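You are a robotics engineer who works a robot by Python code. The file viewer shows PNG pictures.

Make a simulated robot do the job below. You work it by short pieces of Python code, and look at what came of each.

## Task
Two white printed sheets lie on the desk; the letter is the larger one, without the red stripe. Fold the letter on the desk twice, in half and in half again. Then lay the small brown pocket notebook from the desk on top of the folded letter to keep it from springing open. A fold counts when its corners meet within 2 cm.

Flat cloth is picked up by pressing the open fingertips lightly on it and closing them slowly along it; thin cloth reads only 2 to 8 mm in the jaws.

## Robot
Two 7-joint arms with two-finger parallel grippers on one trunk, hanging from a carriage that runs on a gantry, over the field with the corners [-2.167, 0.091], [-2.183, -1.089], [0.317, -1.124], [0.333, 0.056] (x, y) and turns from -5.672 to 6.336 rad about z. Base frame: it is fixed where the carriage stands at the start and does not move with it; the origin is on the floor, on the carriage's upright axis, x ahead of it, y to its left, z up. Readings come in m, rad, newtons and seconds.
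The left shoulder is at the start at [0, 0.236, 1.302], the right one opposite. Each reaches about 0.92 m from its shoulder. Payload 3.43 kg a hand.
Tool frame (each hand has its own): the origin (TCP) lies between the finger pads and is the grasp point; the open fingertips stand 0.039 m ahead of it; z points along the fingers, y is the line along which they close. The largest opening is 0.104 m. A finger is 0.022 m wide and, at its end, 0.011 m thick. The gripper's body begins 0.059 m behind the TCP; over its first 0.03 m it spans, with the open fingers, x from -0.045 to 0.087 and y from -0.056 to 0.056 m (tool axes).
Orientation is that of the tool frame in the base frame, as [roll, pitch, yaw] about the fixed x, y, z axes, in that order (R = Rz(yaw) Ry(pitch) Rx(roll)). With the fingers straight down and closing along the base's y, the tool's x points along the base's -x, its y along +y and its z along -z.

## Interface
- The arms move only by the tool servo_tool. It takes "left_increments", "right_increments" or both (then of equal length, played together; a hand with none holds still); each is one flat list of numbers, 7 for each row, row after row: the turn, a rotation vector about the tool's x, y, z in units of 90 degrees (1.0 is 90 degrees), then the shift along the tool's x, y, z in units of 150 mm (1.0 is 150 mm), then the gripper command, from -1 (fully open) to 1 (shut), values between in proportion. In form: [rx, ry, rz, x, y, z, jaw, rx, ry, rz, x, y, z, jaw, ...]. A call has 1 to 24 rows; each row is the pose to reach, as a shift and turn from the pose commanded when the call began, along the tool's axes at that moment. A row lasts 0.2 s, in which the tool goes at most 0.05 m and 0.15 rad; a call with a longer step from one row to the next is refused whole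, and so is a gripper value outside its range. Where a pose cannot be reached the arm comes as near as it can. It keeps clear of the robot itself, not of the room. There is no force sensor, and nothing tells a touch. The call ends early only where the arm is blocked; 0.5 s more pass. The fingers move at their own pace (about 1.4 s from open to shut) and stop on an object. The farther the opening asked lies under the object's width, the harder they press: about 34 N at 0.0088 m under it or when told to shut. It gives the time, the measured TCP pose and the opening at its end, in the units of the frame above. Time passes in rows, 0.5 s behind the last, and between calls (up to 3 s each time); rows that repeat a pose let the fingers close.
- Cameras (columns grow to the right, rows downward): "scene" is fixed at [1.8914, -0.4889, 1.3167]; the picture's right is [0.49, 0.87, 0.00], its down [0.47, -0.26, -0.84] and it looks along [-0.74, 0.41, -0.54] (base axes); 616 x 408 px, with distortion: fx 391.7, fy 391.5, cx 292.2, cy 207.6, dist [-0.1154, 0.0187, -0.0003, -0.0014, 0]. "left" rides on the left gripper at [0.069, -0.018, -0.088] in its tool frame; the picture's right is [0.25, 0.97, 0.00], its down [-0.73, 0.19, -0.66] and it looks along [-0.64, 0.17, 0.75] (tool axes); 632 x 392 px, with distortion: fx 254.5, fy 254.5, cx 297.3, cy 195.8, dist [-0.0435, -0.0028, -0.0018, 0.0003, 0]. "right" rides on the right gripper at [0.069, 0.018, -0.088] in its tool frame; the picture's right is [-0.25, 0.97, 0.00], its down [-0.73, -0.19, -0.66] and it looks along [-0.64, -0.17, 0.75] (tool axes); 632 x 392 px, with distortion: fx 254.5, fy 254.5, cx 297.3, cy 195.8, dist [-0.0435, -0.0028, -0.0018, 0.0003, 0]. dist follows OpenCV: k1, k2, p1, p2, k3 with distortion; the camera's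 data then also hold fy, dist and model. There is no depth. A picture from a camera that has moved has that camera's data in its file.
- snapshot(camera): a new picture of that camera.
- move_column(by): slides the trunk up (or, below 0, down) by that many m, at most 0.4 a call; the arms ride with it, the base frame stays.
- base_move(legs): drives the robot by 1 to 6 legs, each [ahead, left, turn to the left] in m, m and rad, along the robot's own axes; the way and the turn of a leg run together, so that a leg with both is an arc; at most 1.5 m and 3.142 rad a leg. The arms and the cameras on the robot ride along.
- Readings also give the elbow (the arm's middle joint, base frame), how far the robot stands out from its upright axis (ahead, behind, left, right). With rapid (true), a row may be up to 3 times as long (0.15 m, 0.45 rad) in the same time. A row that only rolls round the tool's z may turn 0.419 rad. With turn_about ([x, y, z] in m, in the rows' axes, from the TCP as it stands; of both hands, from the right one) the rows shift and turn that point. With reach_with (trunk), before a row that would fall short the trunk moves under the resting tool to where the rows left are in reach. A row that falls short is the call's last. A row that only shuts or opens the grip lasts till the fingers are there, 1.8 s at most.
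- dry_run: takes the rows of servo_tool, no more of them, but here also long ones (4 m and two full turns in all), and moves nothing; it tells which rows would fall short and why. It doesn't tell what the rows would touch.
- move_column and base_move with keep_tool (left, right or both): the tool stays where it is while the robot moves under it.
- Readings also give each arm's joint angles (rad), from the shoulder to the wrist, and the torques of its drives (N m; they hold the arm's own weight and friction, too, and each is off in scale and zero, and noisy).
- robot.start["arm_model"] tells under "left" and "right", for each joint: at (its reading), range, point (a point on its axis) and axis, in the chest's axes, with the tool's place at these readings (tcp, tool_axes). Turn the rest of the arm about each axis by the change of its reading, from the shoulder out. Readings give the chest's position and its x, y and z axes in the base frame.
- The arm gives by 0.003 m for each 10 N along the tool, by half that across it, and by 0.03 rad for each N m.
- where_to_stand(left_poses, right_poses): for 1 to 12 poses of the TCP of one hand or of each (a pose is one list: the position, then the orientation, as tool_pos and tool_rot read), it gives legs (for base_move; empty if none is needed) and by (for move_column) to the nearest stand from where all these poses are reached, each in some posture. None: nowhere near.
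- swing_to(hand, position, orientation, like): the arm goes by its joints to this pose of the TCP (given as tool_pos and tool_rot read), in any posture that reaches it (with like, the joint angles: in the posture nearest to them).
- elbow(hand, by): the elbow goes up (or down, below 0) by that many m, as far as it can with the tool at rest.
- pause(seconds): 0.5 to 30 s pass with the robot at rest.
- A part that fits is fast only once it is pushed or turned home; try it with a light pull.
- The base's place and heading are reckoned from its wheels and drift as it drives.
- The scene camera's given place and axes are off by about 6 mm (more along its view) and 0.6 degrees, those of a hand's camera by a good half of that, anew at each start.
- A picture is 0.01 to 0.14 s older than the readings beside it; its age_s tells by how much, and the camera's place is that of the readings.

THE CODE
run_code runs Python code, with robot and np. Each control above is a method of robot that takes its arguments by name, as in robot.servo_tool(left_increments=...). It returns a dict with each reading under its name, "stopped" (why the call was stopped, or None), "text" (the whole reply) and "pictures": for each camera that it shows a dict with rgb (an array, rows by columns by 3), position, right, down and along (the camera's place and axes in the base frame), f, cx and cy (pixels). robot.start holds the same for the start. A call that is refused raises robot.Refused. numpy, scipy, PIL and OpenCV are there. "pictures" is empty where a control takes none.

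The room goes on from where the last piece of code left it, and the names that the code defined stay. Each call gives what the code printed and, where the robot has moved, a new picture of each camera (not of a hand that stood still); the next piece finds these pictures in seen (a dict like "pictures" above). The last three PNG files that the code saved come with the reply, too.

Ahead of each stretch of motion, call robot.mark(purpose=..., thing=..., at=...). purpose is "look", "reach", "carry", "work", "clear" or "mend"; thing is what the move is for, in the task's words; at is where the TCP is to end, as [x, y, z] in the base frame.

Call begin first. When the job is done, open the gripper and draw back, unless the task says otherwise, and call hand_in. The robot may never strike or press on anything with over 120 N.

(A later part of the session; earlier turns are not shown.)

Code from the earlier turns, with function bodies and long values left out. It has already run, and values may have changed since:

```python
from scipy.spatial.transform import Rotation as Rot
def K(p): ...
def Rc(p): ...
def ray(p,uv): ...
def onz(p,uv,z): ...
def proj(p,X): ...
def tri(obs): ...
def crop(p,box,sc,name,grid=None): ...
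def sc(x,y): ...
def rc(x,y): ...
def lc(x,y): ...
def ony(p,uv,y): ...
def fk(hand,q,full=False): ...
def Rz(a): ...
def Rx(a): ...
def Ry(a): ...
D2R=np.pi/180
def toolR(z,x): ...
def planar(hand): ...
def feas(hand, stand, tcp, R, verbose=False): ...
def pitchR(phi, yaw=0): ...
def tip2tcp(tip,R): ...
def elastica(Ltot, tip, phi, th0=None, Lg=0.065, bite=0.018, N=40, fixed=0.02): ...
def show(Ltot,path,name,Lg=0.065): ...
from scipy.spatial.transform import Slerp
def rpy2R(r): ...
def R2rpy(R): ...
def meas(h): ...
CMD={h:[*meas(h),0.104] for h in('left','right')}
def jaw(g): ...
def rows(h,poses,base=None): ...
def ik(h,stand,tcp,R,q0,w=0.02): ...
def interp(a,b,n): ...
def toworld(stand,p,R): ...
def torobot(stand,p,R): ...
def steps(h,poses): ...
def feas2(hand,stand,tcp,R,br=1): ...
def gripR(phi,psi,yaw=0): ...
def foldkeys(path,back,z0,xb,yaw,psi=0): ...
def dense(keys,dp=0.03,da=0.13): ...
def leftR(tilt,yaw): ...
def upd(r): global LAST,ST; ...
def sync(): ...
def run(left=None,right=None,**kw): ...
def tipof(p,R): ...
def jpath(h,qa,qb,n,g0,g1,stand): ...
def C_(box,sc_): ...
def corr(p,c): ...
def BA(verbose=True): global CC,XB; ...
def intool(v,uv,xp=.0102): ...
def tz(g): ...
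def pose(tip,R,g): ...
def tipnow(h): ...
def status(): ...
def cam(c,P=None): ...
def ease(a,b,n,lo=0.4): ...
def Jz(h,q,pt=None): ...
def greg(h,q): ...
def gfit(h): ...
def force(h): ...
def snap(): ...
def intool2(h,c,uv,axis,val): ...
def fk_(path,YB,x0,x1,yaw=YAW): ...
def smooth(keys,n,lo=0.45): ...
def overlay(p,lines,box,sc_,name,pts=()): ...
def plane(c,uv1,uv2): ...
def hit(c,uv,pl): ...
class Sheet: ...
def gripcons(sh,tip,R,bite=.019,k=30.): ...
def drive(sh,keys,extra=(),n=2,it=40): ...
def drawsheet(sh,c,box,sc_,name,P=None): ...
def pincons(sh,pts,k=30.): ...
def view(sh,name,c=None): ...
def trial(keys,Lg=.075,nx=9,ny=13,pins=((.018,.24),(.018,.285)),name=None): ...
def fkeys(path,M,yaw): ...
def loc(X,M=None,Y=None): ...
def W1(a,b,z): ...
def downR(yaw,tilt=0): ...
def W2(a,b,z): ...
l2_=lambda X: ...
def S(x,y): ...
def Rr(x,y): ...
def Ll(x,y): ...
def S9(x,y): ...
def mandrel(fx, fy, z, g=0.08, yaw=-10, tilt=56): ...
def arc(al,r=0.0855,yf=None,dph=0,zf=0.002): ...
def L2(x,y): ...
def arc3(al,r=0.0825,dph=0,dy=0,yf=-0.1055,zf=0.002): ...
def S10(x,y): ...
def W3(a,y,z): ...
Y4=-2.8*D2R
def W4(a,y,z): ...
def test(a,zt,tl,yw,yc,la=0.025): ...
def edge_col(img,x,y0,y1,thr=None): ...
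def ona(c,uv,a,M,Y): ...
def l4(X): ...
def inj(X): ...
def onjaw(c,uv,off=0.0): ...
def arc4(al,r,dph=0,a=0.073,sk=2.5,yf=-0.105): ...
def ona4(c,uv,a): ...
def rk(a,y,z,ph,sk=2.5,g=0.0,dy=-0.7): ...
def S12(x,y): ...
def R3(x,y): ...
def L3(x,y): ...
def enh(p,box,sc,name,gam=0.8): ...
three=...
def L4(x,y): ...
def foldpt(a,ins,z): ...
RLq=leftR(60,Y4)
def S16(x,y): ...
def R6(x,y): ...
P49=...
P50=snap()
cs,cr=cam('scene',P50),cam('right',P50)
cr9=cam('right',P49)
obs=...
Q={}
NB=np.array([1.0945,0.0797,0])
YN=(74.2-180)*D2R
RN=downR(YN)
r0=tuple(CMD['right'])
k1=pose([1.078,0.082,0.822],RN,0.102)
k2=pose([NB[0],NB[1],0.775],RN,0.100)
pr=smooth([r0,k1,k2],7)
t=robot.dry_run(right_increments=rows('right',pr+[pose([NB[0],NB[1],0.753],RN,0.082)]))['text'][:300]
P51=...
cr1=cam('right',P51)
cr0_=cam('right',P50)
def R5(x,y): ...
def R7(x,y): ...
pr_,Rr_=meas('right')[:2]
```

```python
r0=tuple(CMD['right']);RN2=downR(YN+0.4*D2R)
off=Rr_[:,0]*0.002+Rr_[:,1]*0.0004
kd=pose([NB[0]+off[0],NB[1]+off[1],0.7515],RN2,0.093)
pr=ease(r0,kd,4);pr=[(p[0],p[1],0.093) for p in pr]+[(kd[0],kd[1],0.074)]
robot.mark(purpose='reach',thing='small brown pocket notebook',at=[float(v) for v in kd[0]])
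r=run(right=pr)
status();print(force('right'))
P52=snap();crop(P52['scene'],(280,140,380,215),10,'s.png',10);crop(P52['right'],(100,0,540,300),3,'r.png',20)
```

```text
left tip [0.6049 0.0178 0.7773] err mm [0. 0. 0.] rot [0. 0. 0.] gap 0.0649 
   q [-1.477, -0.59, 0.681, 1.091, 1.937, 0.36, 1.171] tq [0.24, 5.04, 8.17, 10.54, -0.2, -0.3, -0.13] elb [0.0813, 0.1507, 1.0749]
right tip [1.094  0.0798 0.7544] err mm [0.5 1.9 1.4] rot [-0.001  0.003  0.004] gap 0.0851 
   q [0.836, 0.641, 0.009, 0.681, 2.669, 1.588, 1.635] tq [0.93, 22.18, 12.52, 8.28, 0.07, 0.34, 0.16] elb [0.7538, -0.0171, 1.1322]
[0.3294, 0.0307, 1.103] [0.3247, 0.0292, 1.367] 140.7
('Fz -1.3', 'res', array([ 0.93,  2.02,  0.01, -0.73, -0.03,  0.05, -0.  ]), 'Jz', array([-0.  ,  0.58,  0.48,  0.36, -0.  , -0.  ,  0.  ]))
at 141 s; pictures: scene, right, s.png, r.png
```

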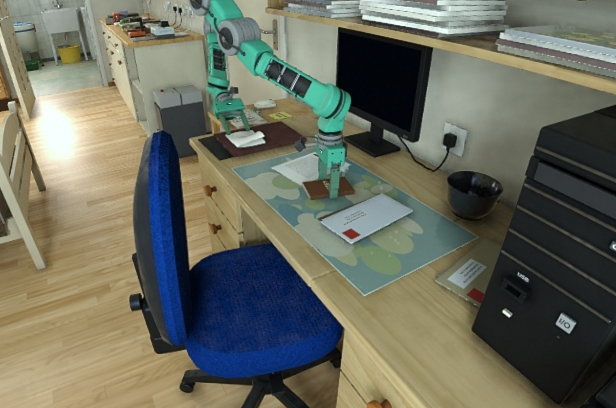

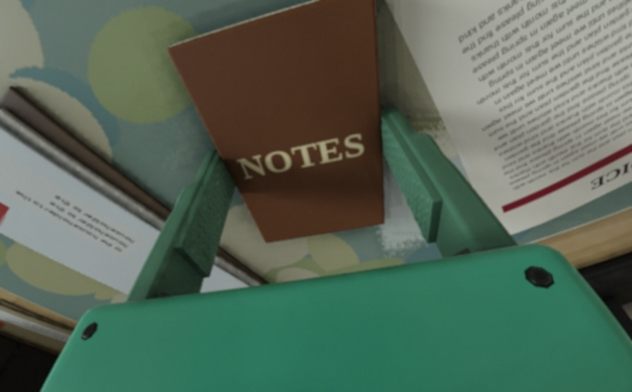

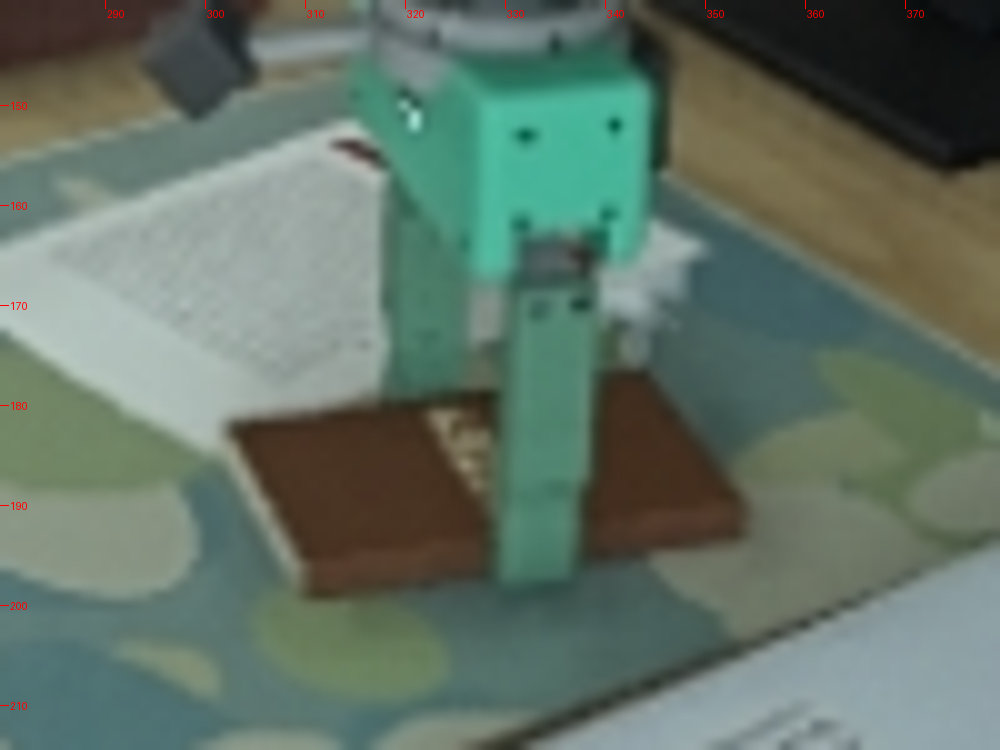

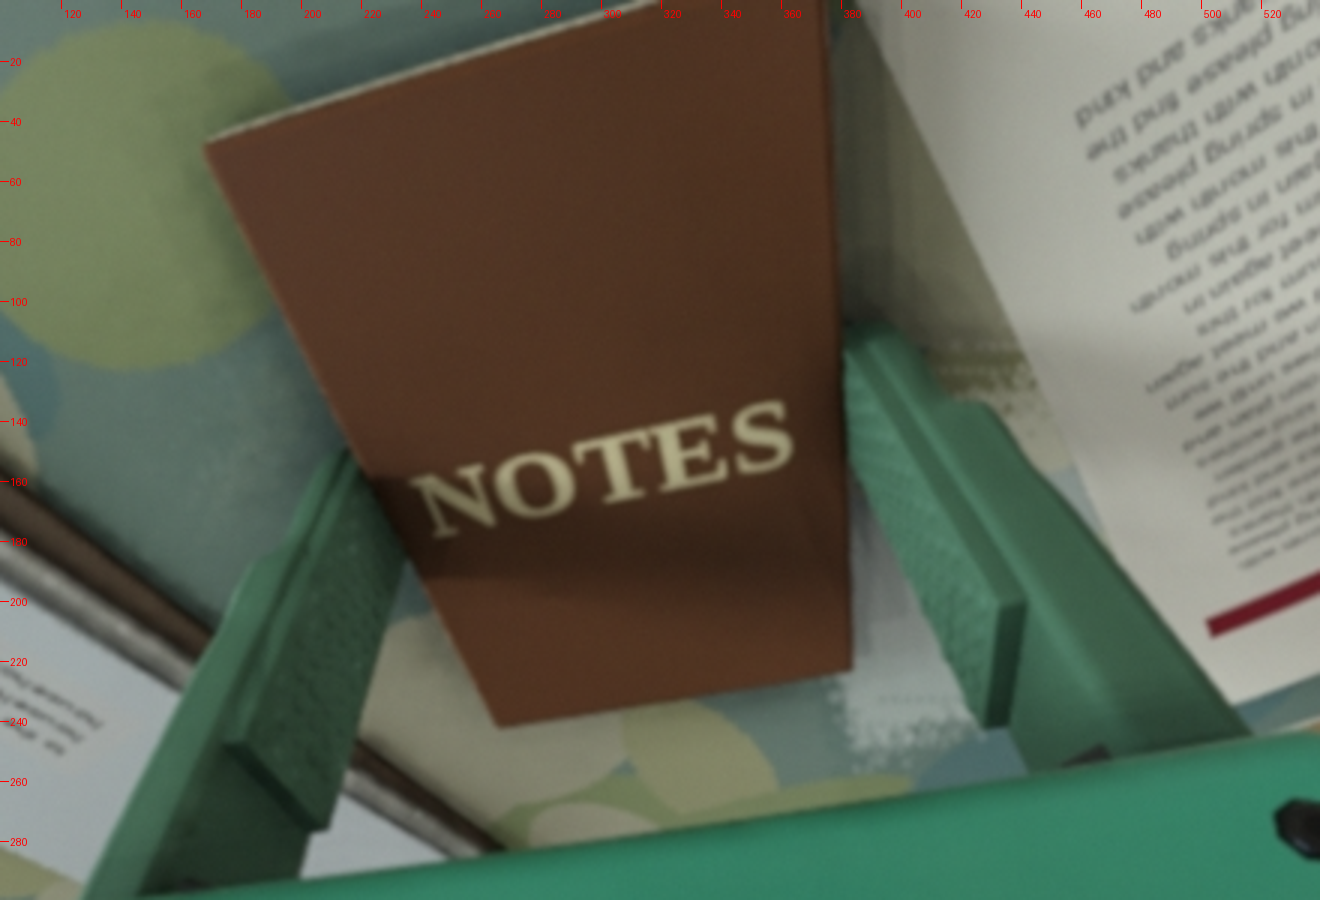

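```python
r0=tuple(CMD['right']);G=0.074
def npose(tip,R): return (np.array(tip,float)-tz(0.085)*R[:,2],R,G)
YP=Y4-2.0*D2R;RP=downR(YP)
def mixR(t): return Slerp([0,1],Rot.from_matrix([r0[1],RP]))(t).as_matrix()
t0_=r0[0]+tz(0.085)*r0[1][:,2]
ks=[r0,npose(t0_+[0,0,0.018],mixR(0.0)),npose(t0_+[-0.035,-0.004,0.062],mixR(0.08)),npose([0.88,0.045,0.845],mixR(0.55)),npose(W4(0.150,-0.051,0.832),mixR(0.95)),npose(W4(0.108,-0.050,0.812),RP)]
pr=smooth(ks,19)
t=robot.dry_run(right_increments=rows('right',pr+[npose(W4(0.076,-0.049,0.803),RP),npose(W4(0.076,-0.049,0.769),RP)]))['text'][:300];print(t,steps('right',pr))
if t.startswith('every'):
    robot.mark(purpose='carry',thing='small brown pocket notebook (onto the folded letter)',at=[float(v) for v in npose(W4(0.076,-0.049,0.771),RP)[0]])
    r=run(right=pr)
    status();print(force('right'))
    P53=snap();three(P53);crop(P53['left'],(110,0,490,300),3,'l.png',20);crop(P53['right'],(0,0,632,300),2,'r.png',20)
```

```text
every row is in reach (np.float64(0.0302), 0.1169)
left tip [0.605  0.0178 0.7773] err mm [0.1 0.  0. ] rot [ 0.001 -0.    -0.   ] gap 0.0649 
   q [-1.477, -0.604, 0.698, 1.093, 1.955, 0.363, 1.15] tq [-0.55, 4.33, 7.45, 10.74, -0.24, -0.3, -0.17] elb [0.0757, 0.1495, 1.0725]
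right tip [0.6899 0.0206 0.8127] err mm [0.8 2.1 0.7] rot [-0.002 -0.004  0.001] gap 0.0851 
   q [0.552, -0.963, 0.36, 2.133, 2.553, 1.85, 0.052] tq [1.64, -2.63, 5.62, 9.36, 0.06, 0.33, 0.08] elb [0.3731, -0.1793, 1.117]
[0.3294, 0.0307, 1.103] [0.3263, 0.0294, 1.3627] 145.0
('Fz -0.9', 'res', array([ 1.64, -0.11,  0.93, -0.09, -0.04,  0.05, -0.08]), 'Jz', array([-0.  ,  0.18,  0.31,  0.38, -0.  , -0.  ,  0.  ]))
at 145 s; pictures: scene, right, s.png, l.png, r.png
```

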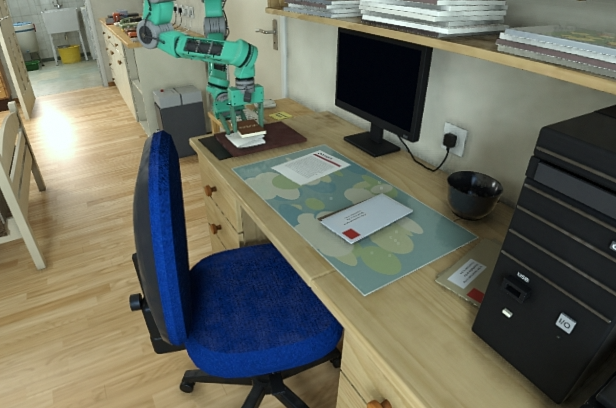

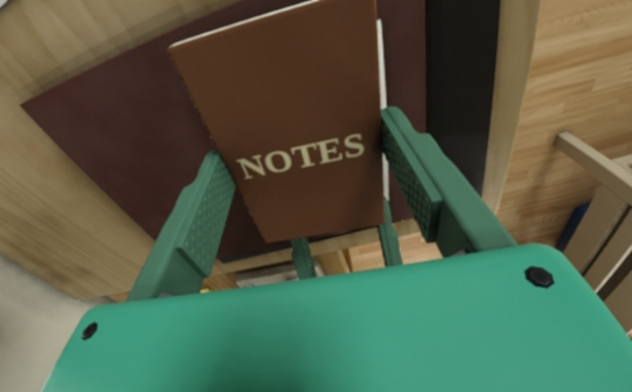

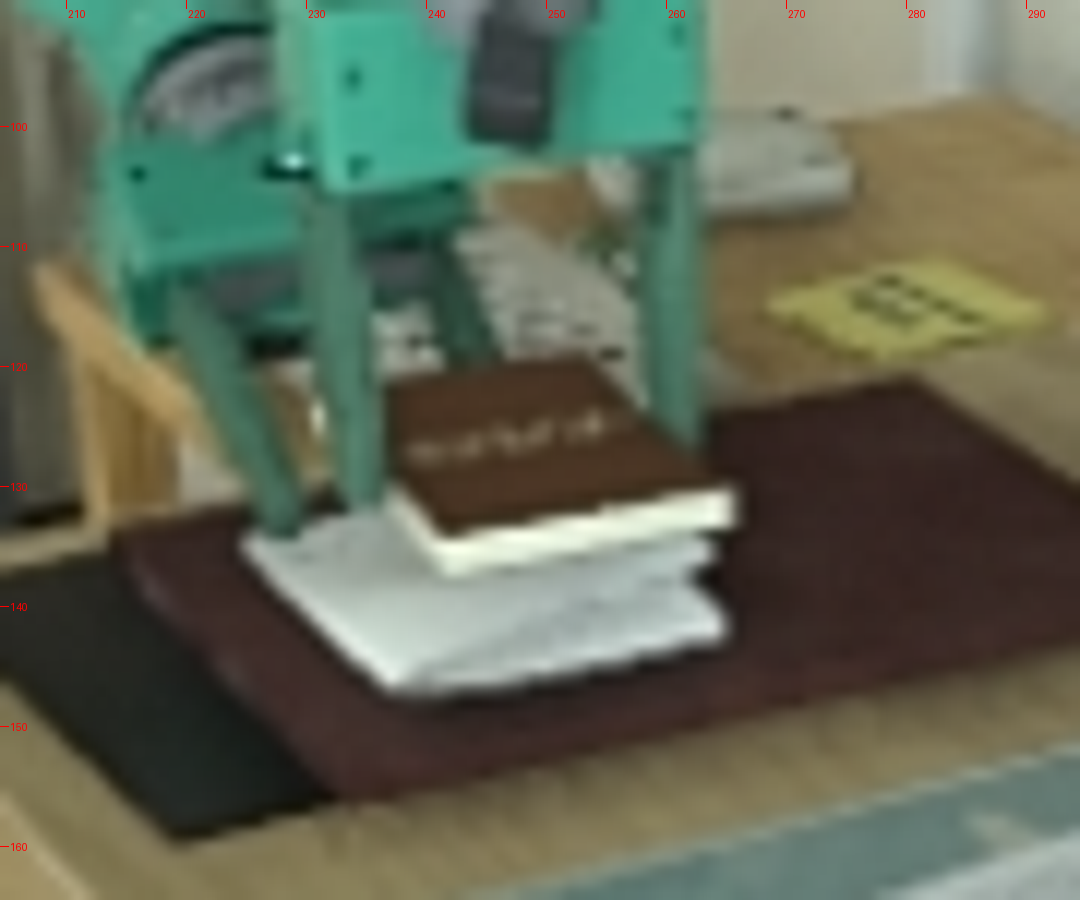

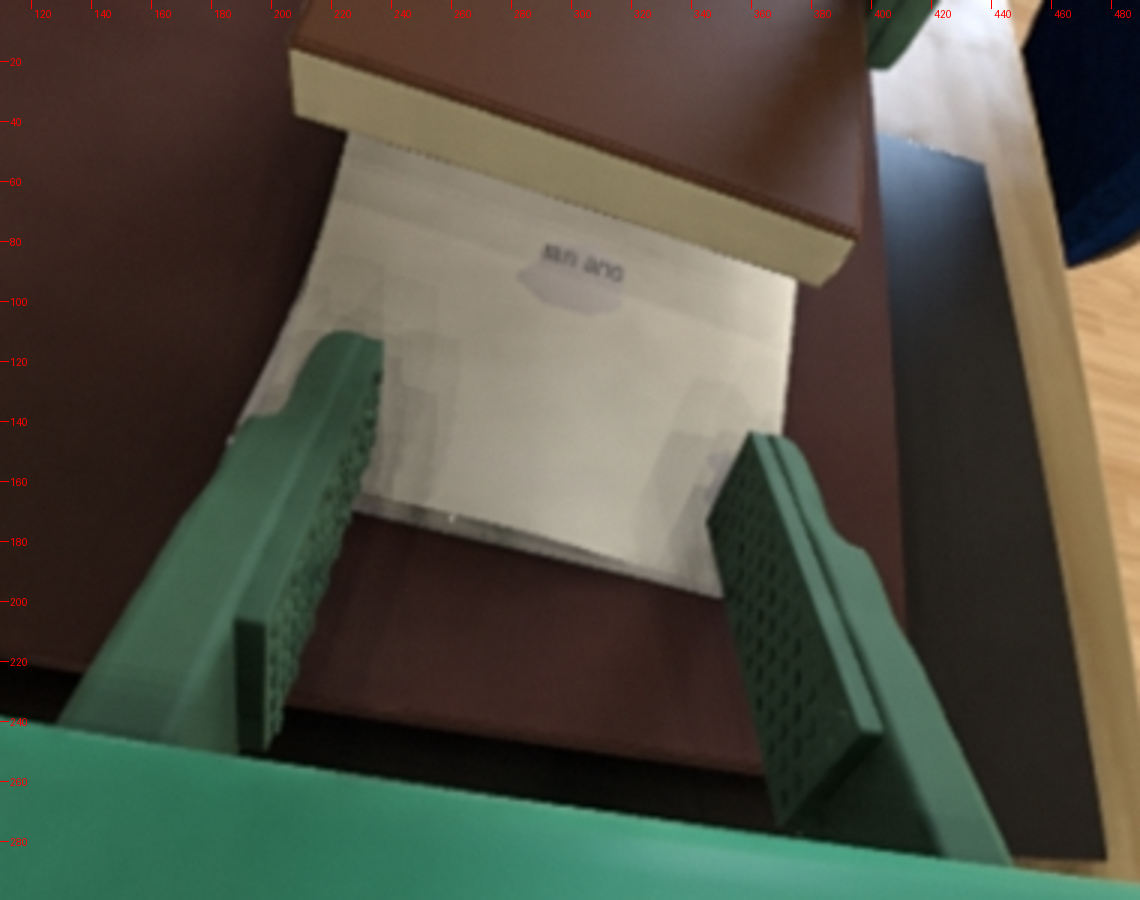

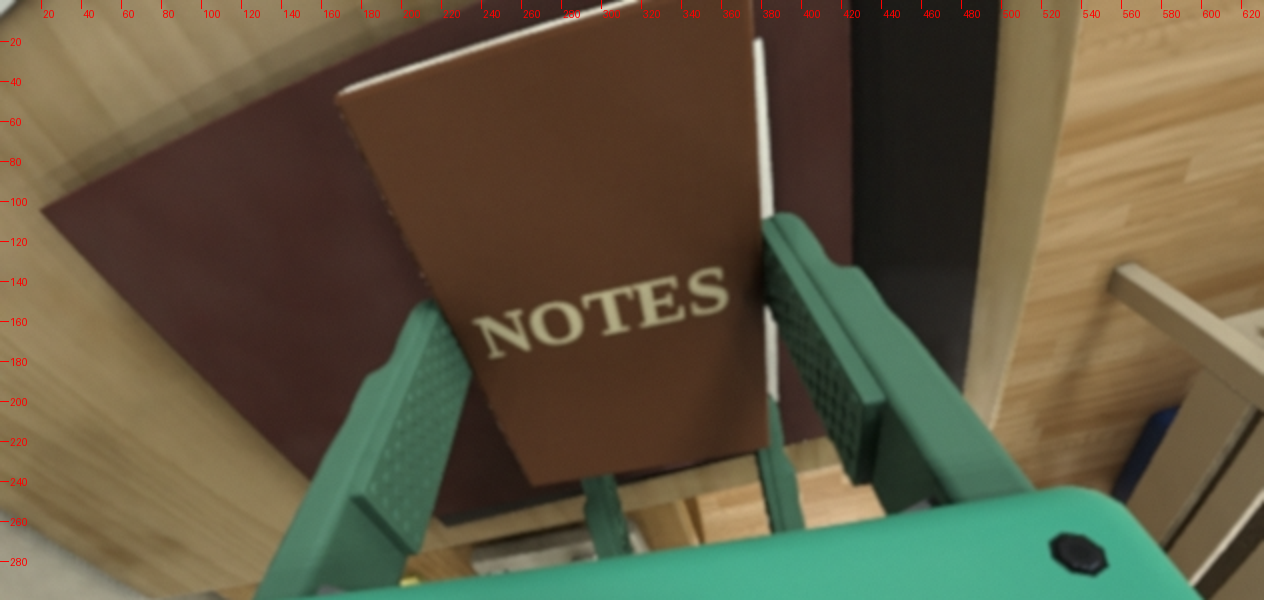

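```python
cs,cr,cl=cam('scene',P53),cam('right',P53),cam('left',P53)
def L5(x,y): return (110+x/3-.5,y/3-.5)
print('tip',l4(tipnow('right')))
for n,o in dict(nb_bl_top=[(cl,L5(289,46)),(cr,L2(531,484)),(cs,S12(585,360))],nb_fl_top=[(cl,L5(860,236)),(cr,L2(768,446))],nb_br_top=[(cr,L2(336,97)),(cs,S12(738,487))]).items():
    X,e=tri(o);print(n,l4(X),e)
X,_=tri([(cl,L5(289,46)),(cr,L2(531,484))]);o,d=ray(cl,L5(295,114));t=((X-o)[:2]@d[:2])/(d[:2]@d[:2]);print('bottom',l4(o+t*d))
print('packet: open edge',l4(onz(cl,L5(355,512),0.7645)),l4(onz(cl,L5(720,597),0.765)),'back',l4(onz(cl,L5(228,442),0.767)),l4(onz(cl,L5(300,292),0.767)),'fold',l4(onz(cl,L5(783,430),0.767)),l4(onz(cl,L5(797,285),0.767)))
print('br',ona4(cs,S12(728,636),0.152),'nose',l4(tri([(cs,S12(392,690)),(cr,L2(762,40))])[0]))
```

```text
tip [108.8 -47.9  47.7]
nb_bl_top [44.9 -4.5 54.2] [0.0007, 0.002, 0.0022]
nb_fl_top [ 40.2 -88.3  56.2] [0.0008, 0.0008]
nb_br_top [172.2  -9.9  55.5] [0.0018, 0.0018]
bottom [43.9 -5.5 45.3]
packet: open edge [  5.4 -21.8  -0.5] [  3.4 -92.7   0. ] back [12.5  2.1  2. ] [47.3 -2.   2. ] fold [  43.5 -104.2    2. ] [  84.1 -106.9    2. ]
br [152.   -4.7   2.5] nose [ 148.2 -107.8    5.7]
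at 145 s; pictures: none, as the robot has not moved
```

```python
l0=tuple(CMD['left']);r0=tuple(CMD['right'])
kl=[l0,pose(W4(0.021,-0.054,0.784),RLq,0.066),pose(W4(-0.005,-0.054,0.788),RLq,0.066),pose(W4(-0.045,-0.052,0.797),leftR(60,Y4),0.080)]
pl=smooth(kl,7)
r1=npose(W4(0.0755,-0.0490,0.797),RP)
pr=[r0]+smooth([r0,npose(W4(0.088,-0.0495,0.806),RP),r1],6)
t=robot.dry_run(left_increments=rows('left',pl),right_increments=rows('right',pr))['text'][:300];print(t,steps('left',pl),steps('right',pr))
if t.startswith('every'):
    robot.mark(purpose='carry',thing='small brown pocket notebook (onto the folded letter)',at=[float(v) for v in npose(W4(0.0755,-0.049,0.771),RP)[0]])
    r=run(left=pl,right=pr)
    status()
    P54=snap();three(P54);crop(P54['left'],(150,0,450,200),4,'l.png',20);crop(P54['right'],(0,0,632,300),2,'r.png',20)
```

```text
every row is in reach (np.float64(0.0157), 0.015) (np.float64(0.0079), 0.0)
left tip [0.5374 0.0241 0.7969] err mm [ 1.3 -0.1  0.1] rot [0.002 0.005 0.003] gap 0.0803 
   q [-1.559, -0.874, 0.759, 1.314, 1.943, 0.461, 1.145] tq [-0.14, 2.69, 8.23, 12.29, -0.4, -0.51, -0.12] elb [0.0201, 0.1819, 1.0936]
right tip [0.6583 0.021  0.7982] err mm [ 1.6 -0.1  1.2] rot [-0.002 -0.004 -0.   ] gap 0.0851 
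   q [0.431, -1.011, 0.307, 2.157, 2.601, 1.749, 0.222] tq [1.66, -4.29, 4.76, 9.62, 0.12, 0.36, 0.1] elb [0.3711, -0.2096, 1.1304]
[0.3294, 0.0307, 1.103] [0.3261, 0.0294, 1.3628] 148.2
at 148 s; pictures: scene, right, left, s.png, l.png, r.png
```

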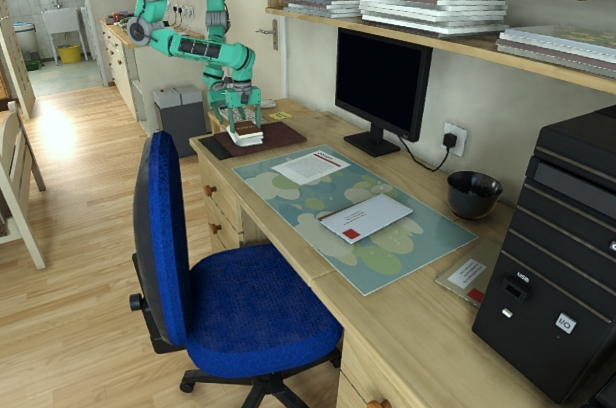

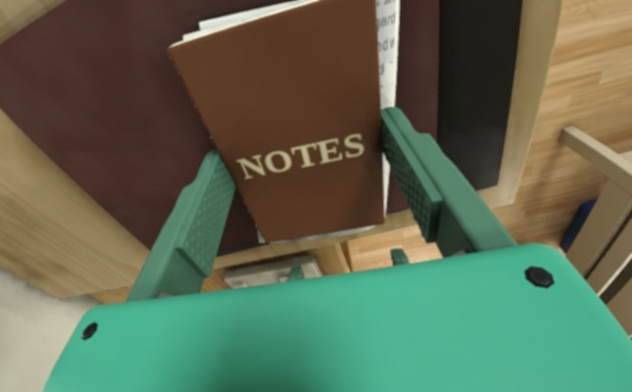

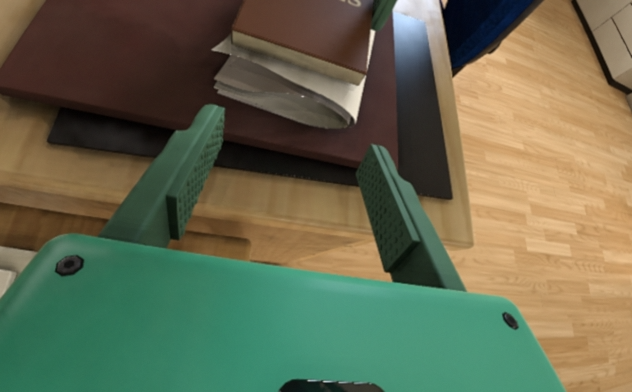

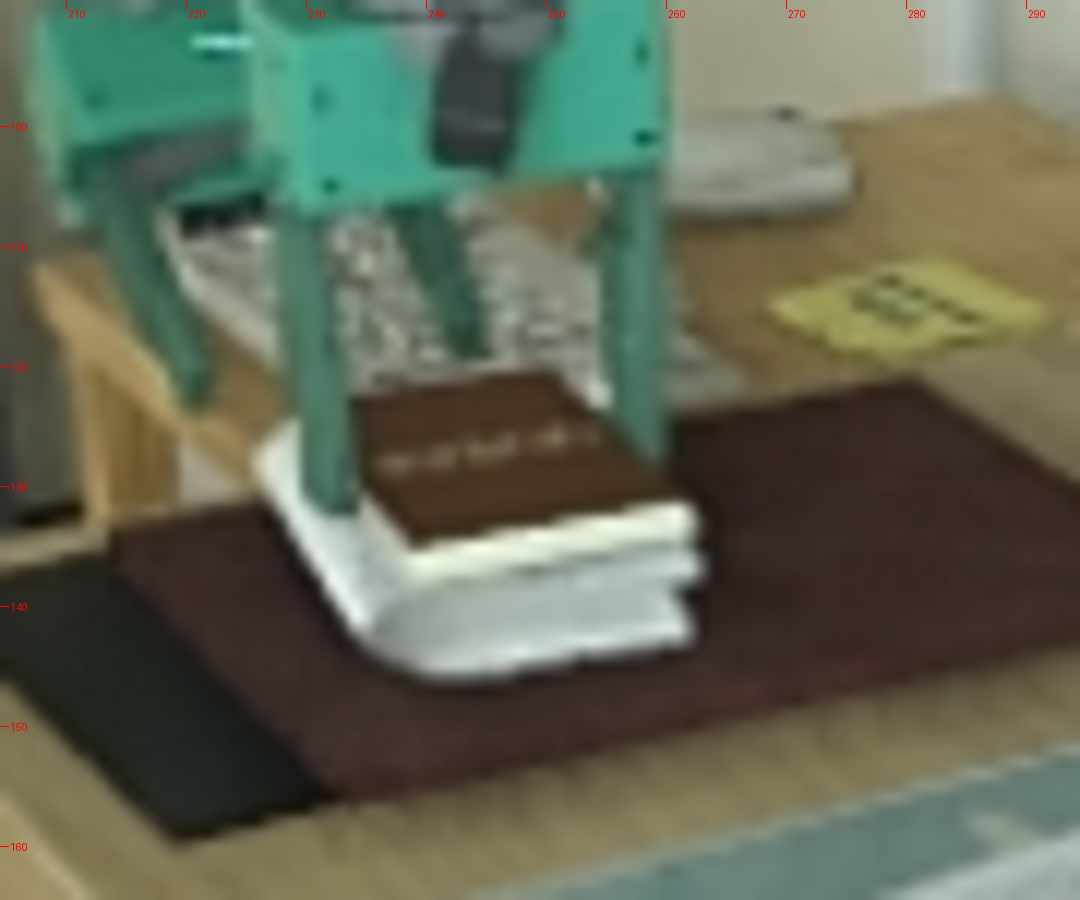

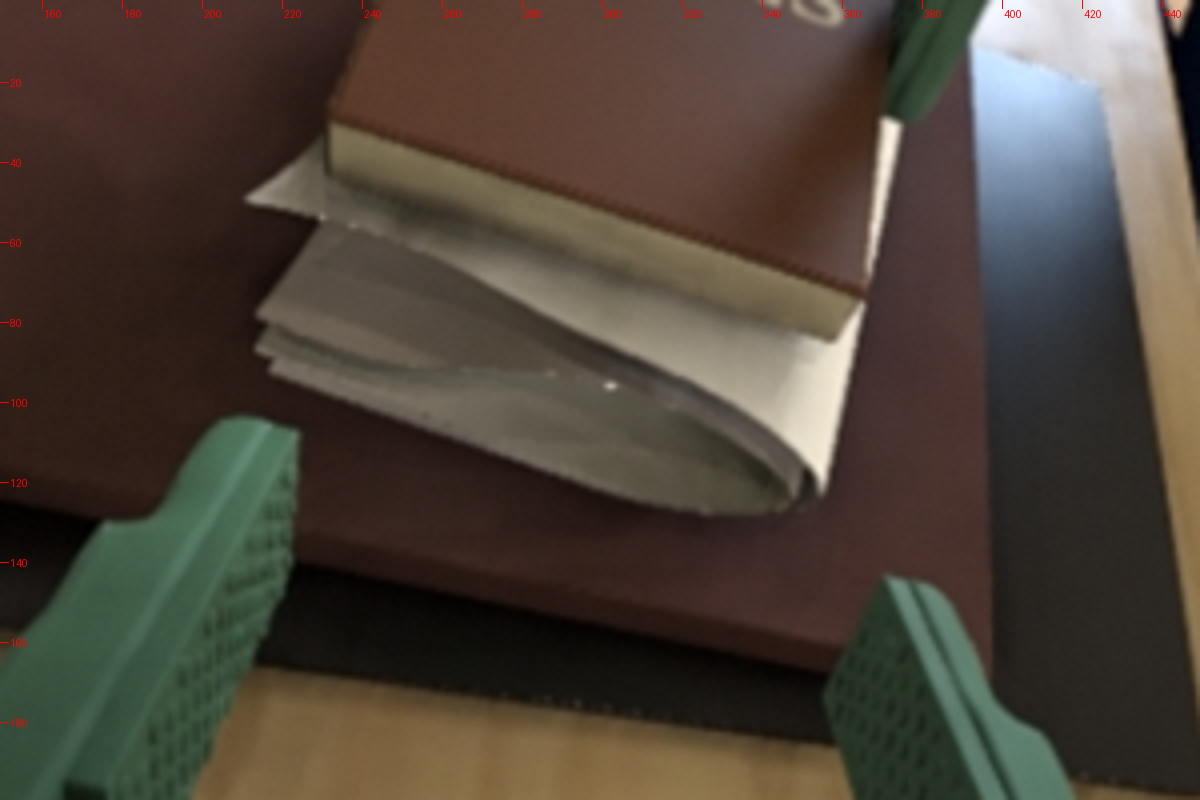

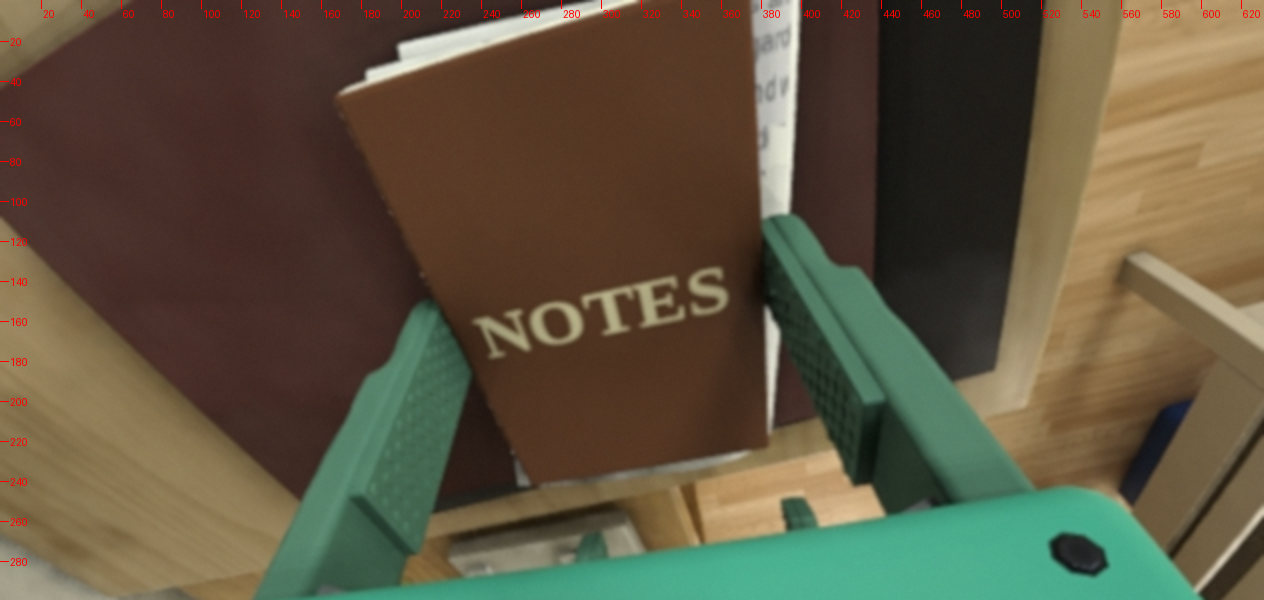

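```python
cs,cr,cl=cam('scene',P54),cam('right',P54),cam('left',P54)
def L6(x,y): return (150+x/4-.5,y/4-.5)
print('outer top',l4(tri([(cl,L6(244,199)),(cr,L2(519,486))])[0]),l4(onz(cl,L6(244,199),0.795)))
print('inner top',[l4(onz(cl,L6(254,317),z)).tolist() for z in (0.772,0.776,0.78)])
print('inner bottom',l4(onz(cl,L6(253,350),0.768)),'outer bottom',l4(onz(cl,L6(267,372),0.7645)))
print('crease bottom',l4(tri([(cs,S12(694,636)),(cr,L2(397,44))])[0]),l4(onz(cr,L2(397,44),0.767)),'crease top',l4(tri([(cs,S12(704,567)),(cr,L2(365,70))])[0]))
print('nose open',l4(tri([(cl,L6(826,488)),(cs,S12(255,465))])[0]),'nose crease',ona4(cs,S12(365,640),0.143))
print('notebook',l4(tri([(cl,L6(326,108)),(cr,L2(531,484))])[0]),l4(tri([(cr,L2(336,97)),(cs,S12(697,500))])[0]))
```

```text
outer top [ 2.9  8.  30.7] [ 3.9  9.  30. ]
inner top [[2.5, 9.1, 7.0], [-0.8, 7.9, 11.0], [-4.2, 6.8, 15.0]]
inner bottom [-1.   8.7  3. ] outer bottom [-2.   6.3 -0.5]
crease bottom [145.4 -13.2   1.5] [145.2 -14.    2. ] crease top [143.4  -9.2  21. ]
nose open [ -9.9 -91.8  16. ] nose crease [ 143.  -111.6   19.5]
notebook [13.6 -2.  40.3] [141.3  -9.3  41. ]
at 148 s; pictures: none, as the robot has not moved
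```

```python
r0=tuple(CMD['right'])
r1=npose(W4(0.0735,-0.0480,0.7690),RP)
pr=ease(r0,r1,5)
robot.mark(purpose='carry',thing='small brown pocket notebook (onto the folded letter)',at=[float(v) for v in r1[0]])
r=run(right=pr)
status();print(force('right'))
P55=snap();three(P55);crop(P55['left'],(150,0,450,200),4,'l.png',20);crop(P55['right'],(0,0,632,300),2,'r.png',20)
```

```text
left tip [0.5374 0.024  0.7967] err mm [ 1.3 -0.2 -0.1] rot [0.002 0.005 0.003] gap 0.0803 
   q [-1.559, -0.906, 0.812, 1.29, 1.937, 0.459, 1.15] tq [0.05, 2.96, 7.94, 12.81, -0.28, -0.55, -0.14] elb [0.0183, 0.181, 1.0972]
right tip [0.6573 0.0228 0.772 ] err mm [2.5 0.7 3. ] rot [-0.007 -0.003 -0.001] gap 0.0851 
   q [0.414, -0.958, 0.246, 2.121, 2.621, 1.689, 0.265] tq [0.64, -4.89, 3.35, 8.57, 0.35, 0.19, 0.22] elb [0.3749, -0.2068, 1.123]
[0.3293, 0.0307, 1.103] [0.3235, 0.0304, 1.3582] 149.7
('Fz 2.5', 'res', array([ 0.64, -1.45, -0.4 , -0.65,  0.25, -0.09,  0.06]), 'Jz', array([-0.  ,  0.16,  0.29,  0.37, -0.  , -0.  ,  0.  ]))
at 150 s; pictures: scene, right, s.png, l.png, r.png
```

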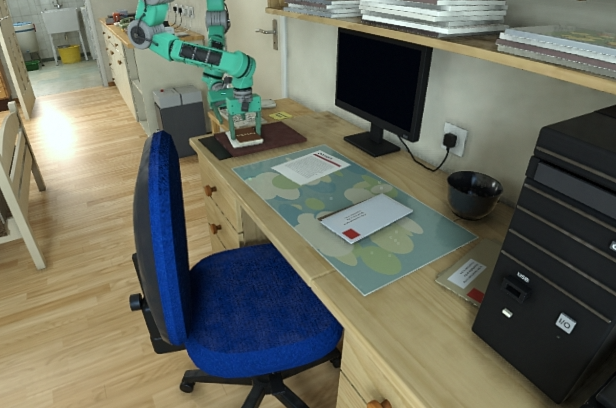

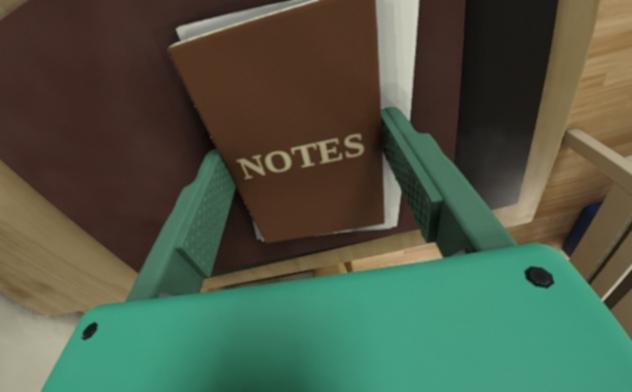

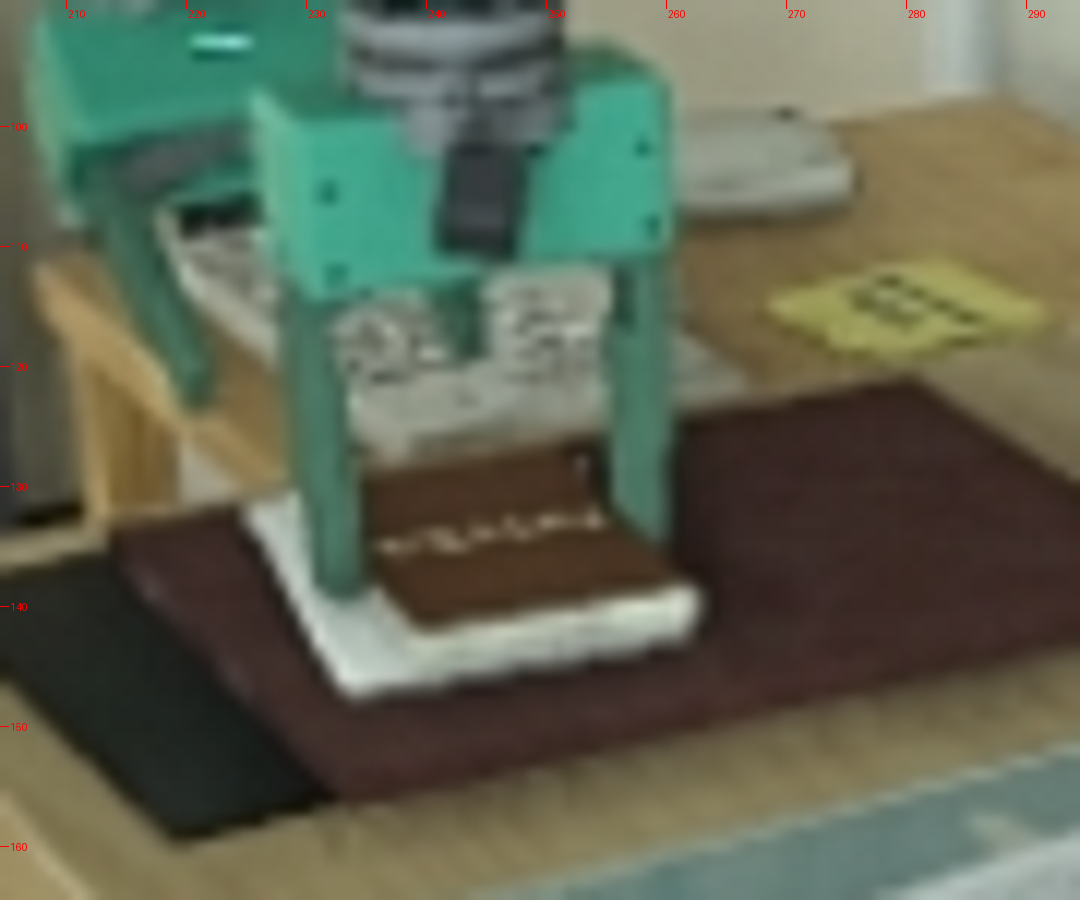

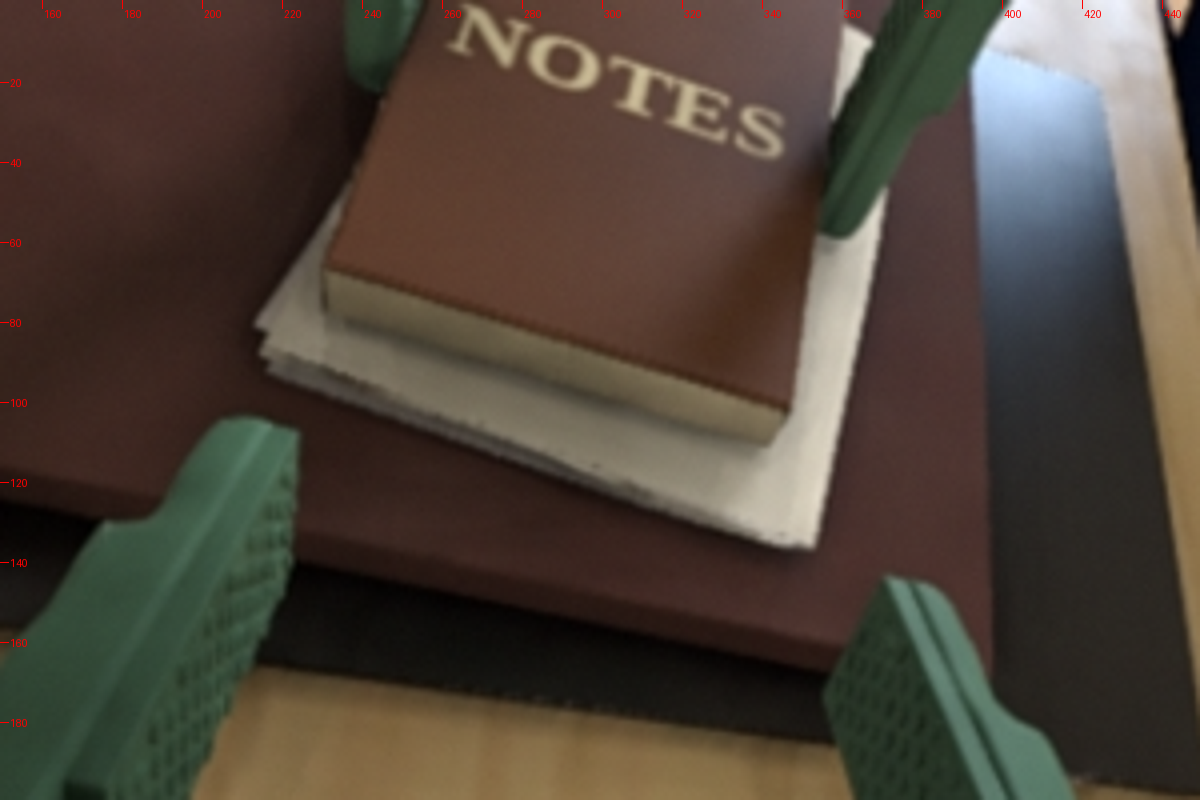

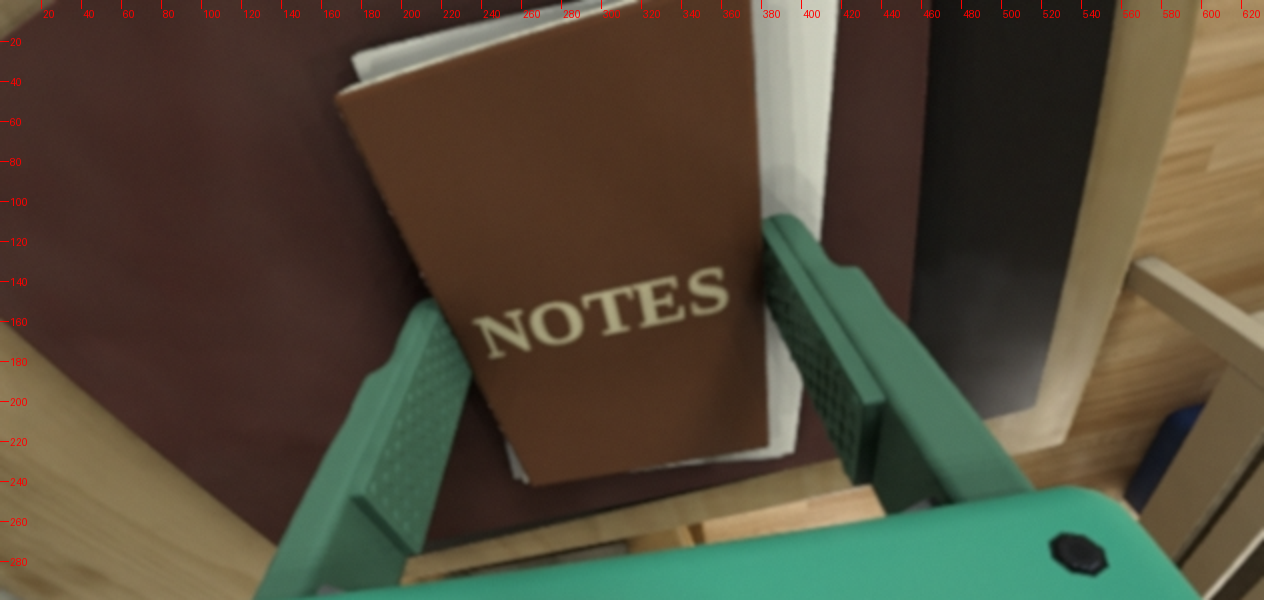

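```python
r0=tuple(CMD['right']);l0=tuple(CMD['left'])
o1=(r0[0]+[0,0,0.001],r0[1],0.090);o2=(r0[0]+[0,0,0.003],r0[1],0.098);o3=(r0[0]+[0,0,0.005],r0[1],0.099)
up1=pose(W4(0.0735,-0.048,0.805),RP,0.102);up2=pose(W4(0.115,-0.060,0.885),RP,0.104)
pr=[o1,o2,o3,o3]+smooth([o3,up1,up2],7)
lf=pose(W4(-0.075,-0.050,0.865),leftR(52,Y4),0.104)
pl=[l0]*5+ease(l0,lf,6)
t=robot.dry_run(left_increments=rows('left',pl),right_increments=rows('right',pr))['text'][:300];print(t,steps('left',pl),steps('right',pr))
if t.startswith('every'):
    robot.mark(purpose='clear',thing='small brown pocket notebook',at=[float(v) for v in up2[0]])
    r=run(left=pl,right=pr)
    status()
    P56=snap();three(P56);crop(P56['left'],(200,0,420,160),5,'l.png',20);crop(P56['right'],(150,30,450,260),4,'r.png',20)
```

```text
every row is in reach (np.float64(0.0184), 0.0317) (np.float64(0.0234), 0)
left tip [0.5075 0.028  0.8659] err mm [1.7 0.4 0.7] rot [0.002 0.003 0.001] gap 0.1013 
   q [-1.576, -1.152, 0.937, 1.609, 2.365, 0.721, 0.583] tq [-0.4, 1.83, 7.46, 13.36, -0.38, -0.91, -0.08] elb [-0.0193, 0.203, 1.1222]
right tip [0.6968 0.0095 0.8868] err mm [1.2 1.1 1.4] rot [ 0.001 -0.002 -0.001] gap 0.1017 
   q [0.625, -0.97, 0.354, 2.36, 2.388, 2.164, -0.188] tq [0.5, -2.94, 5.1, 9.1, 0.0, 0.31, 0.17] elb [0.3622, -0.1645, 1.1118]
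[0.3294, 0.0307, 1.103] [0.3241, 0.0294, 1.3573] 152.4
at 152 s; pictures: scene, right, left, s.png, l.png, r.png
```

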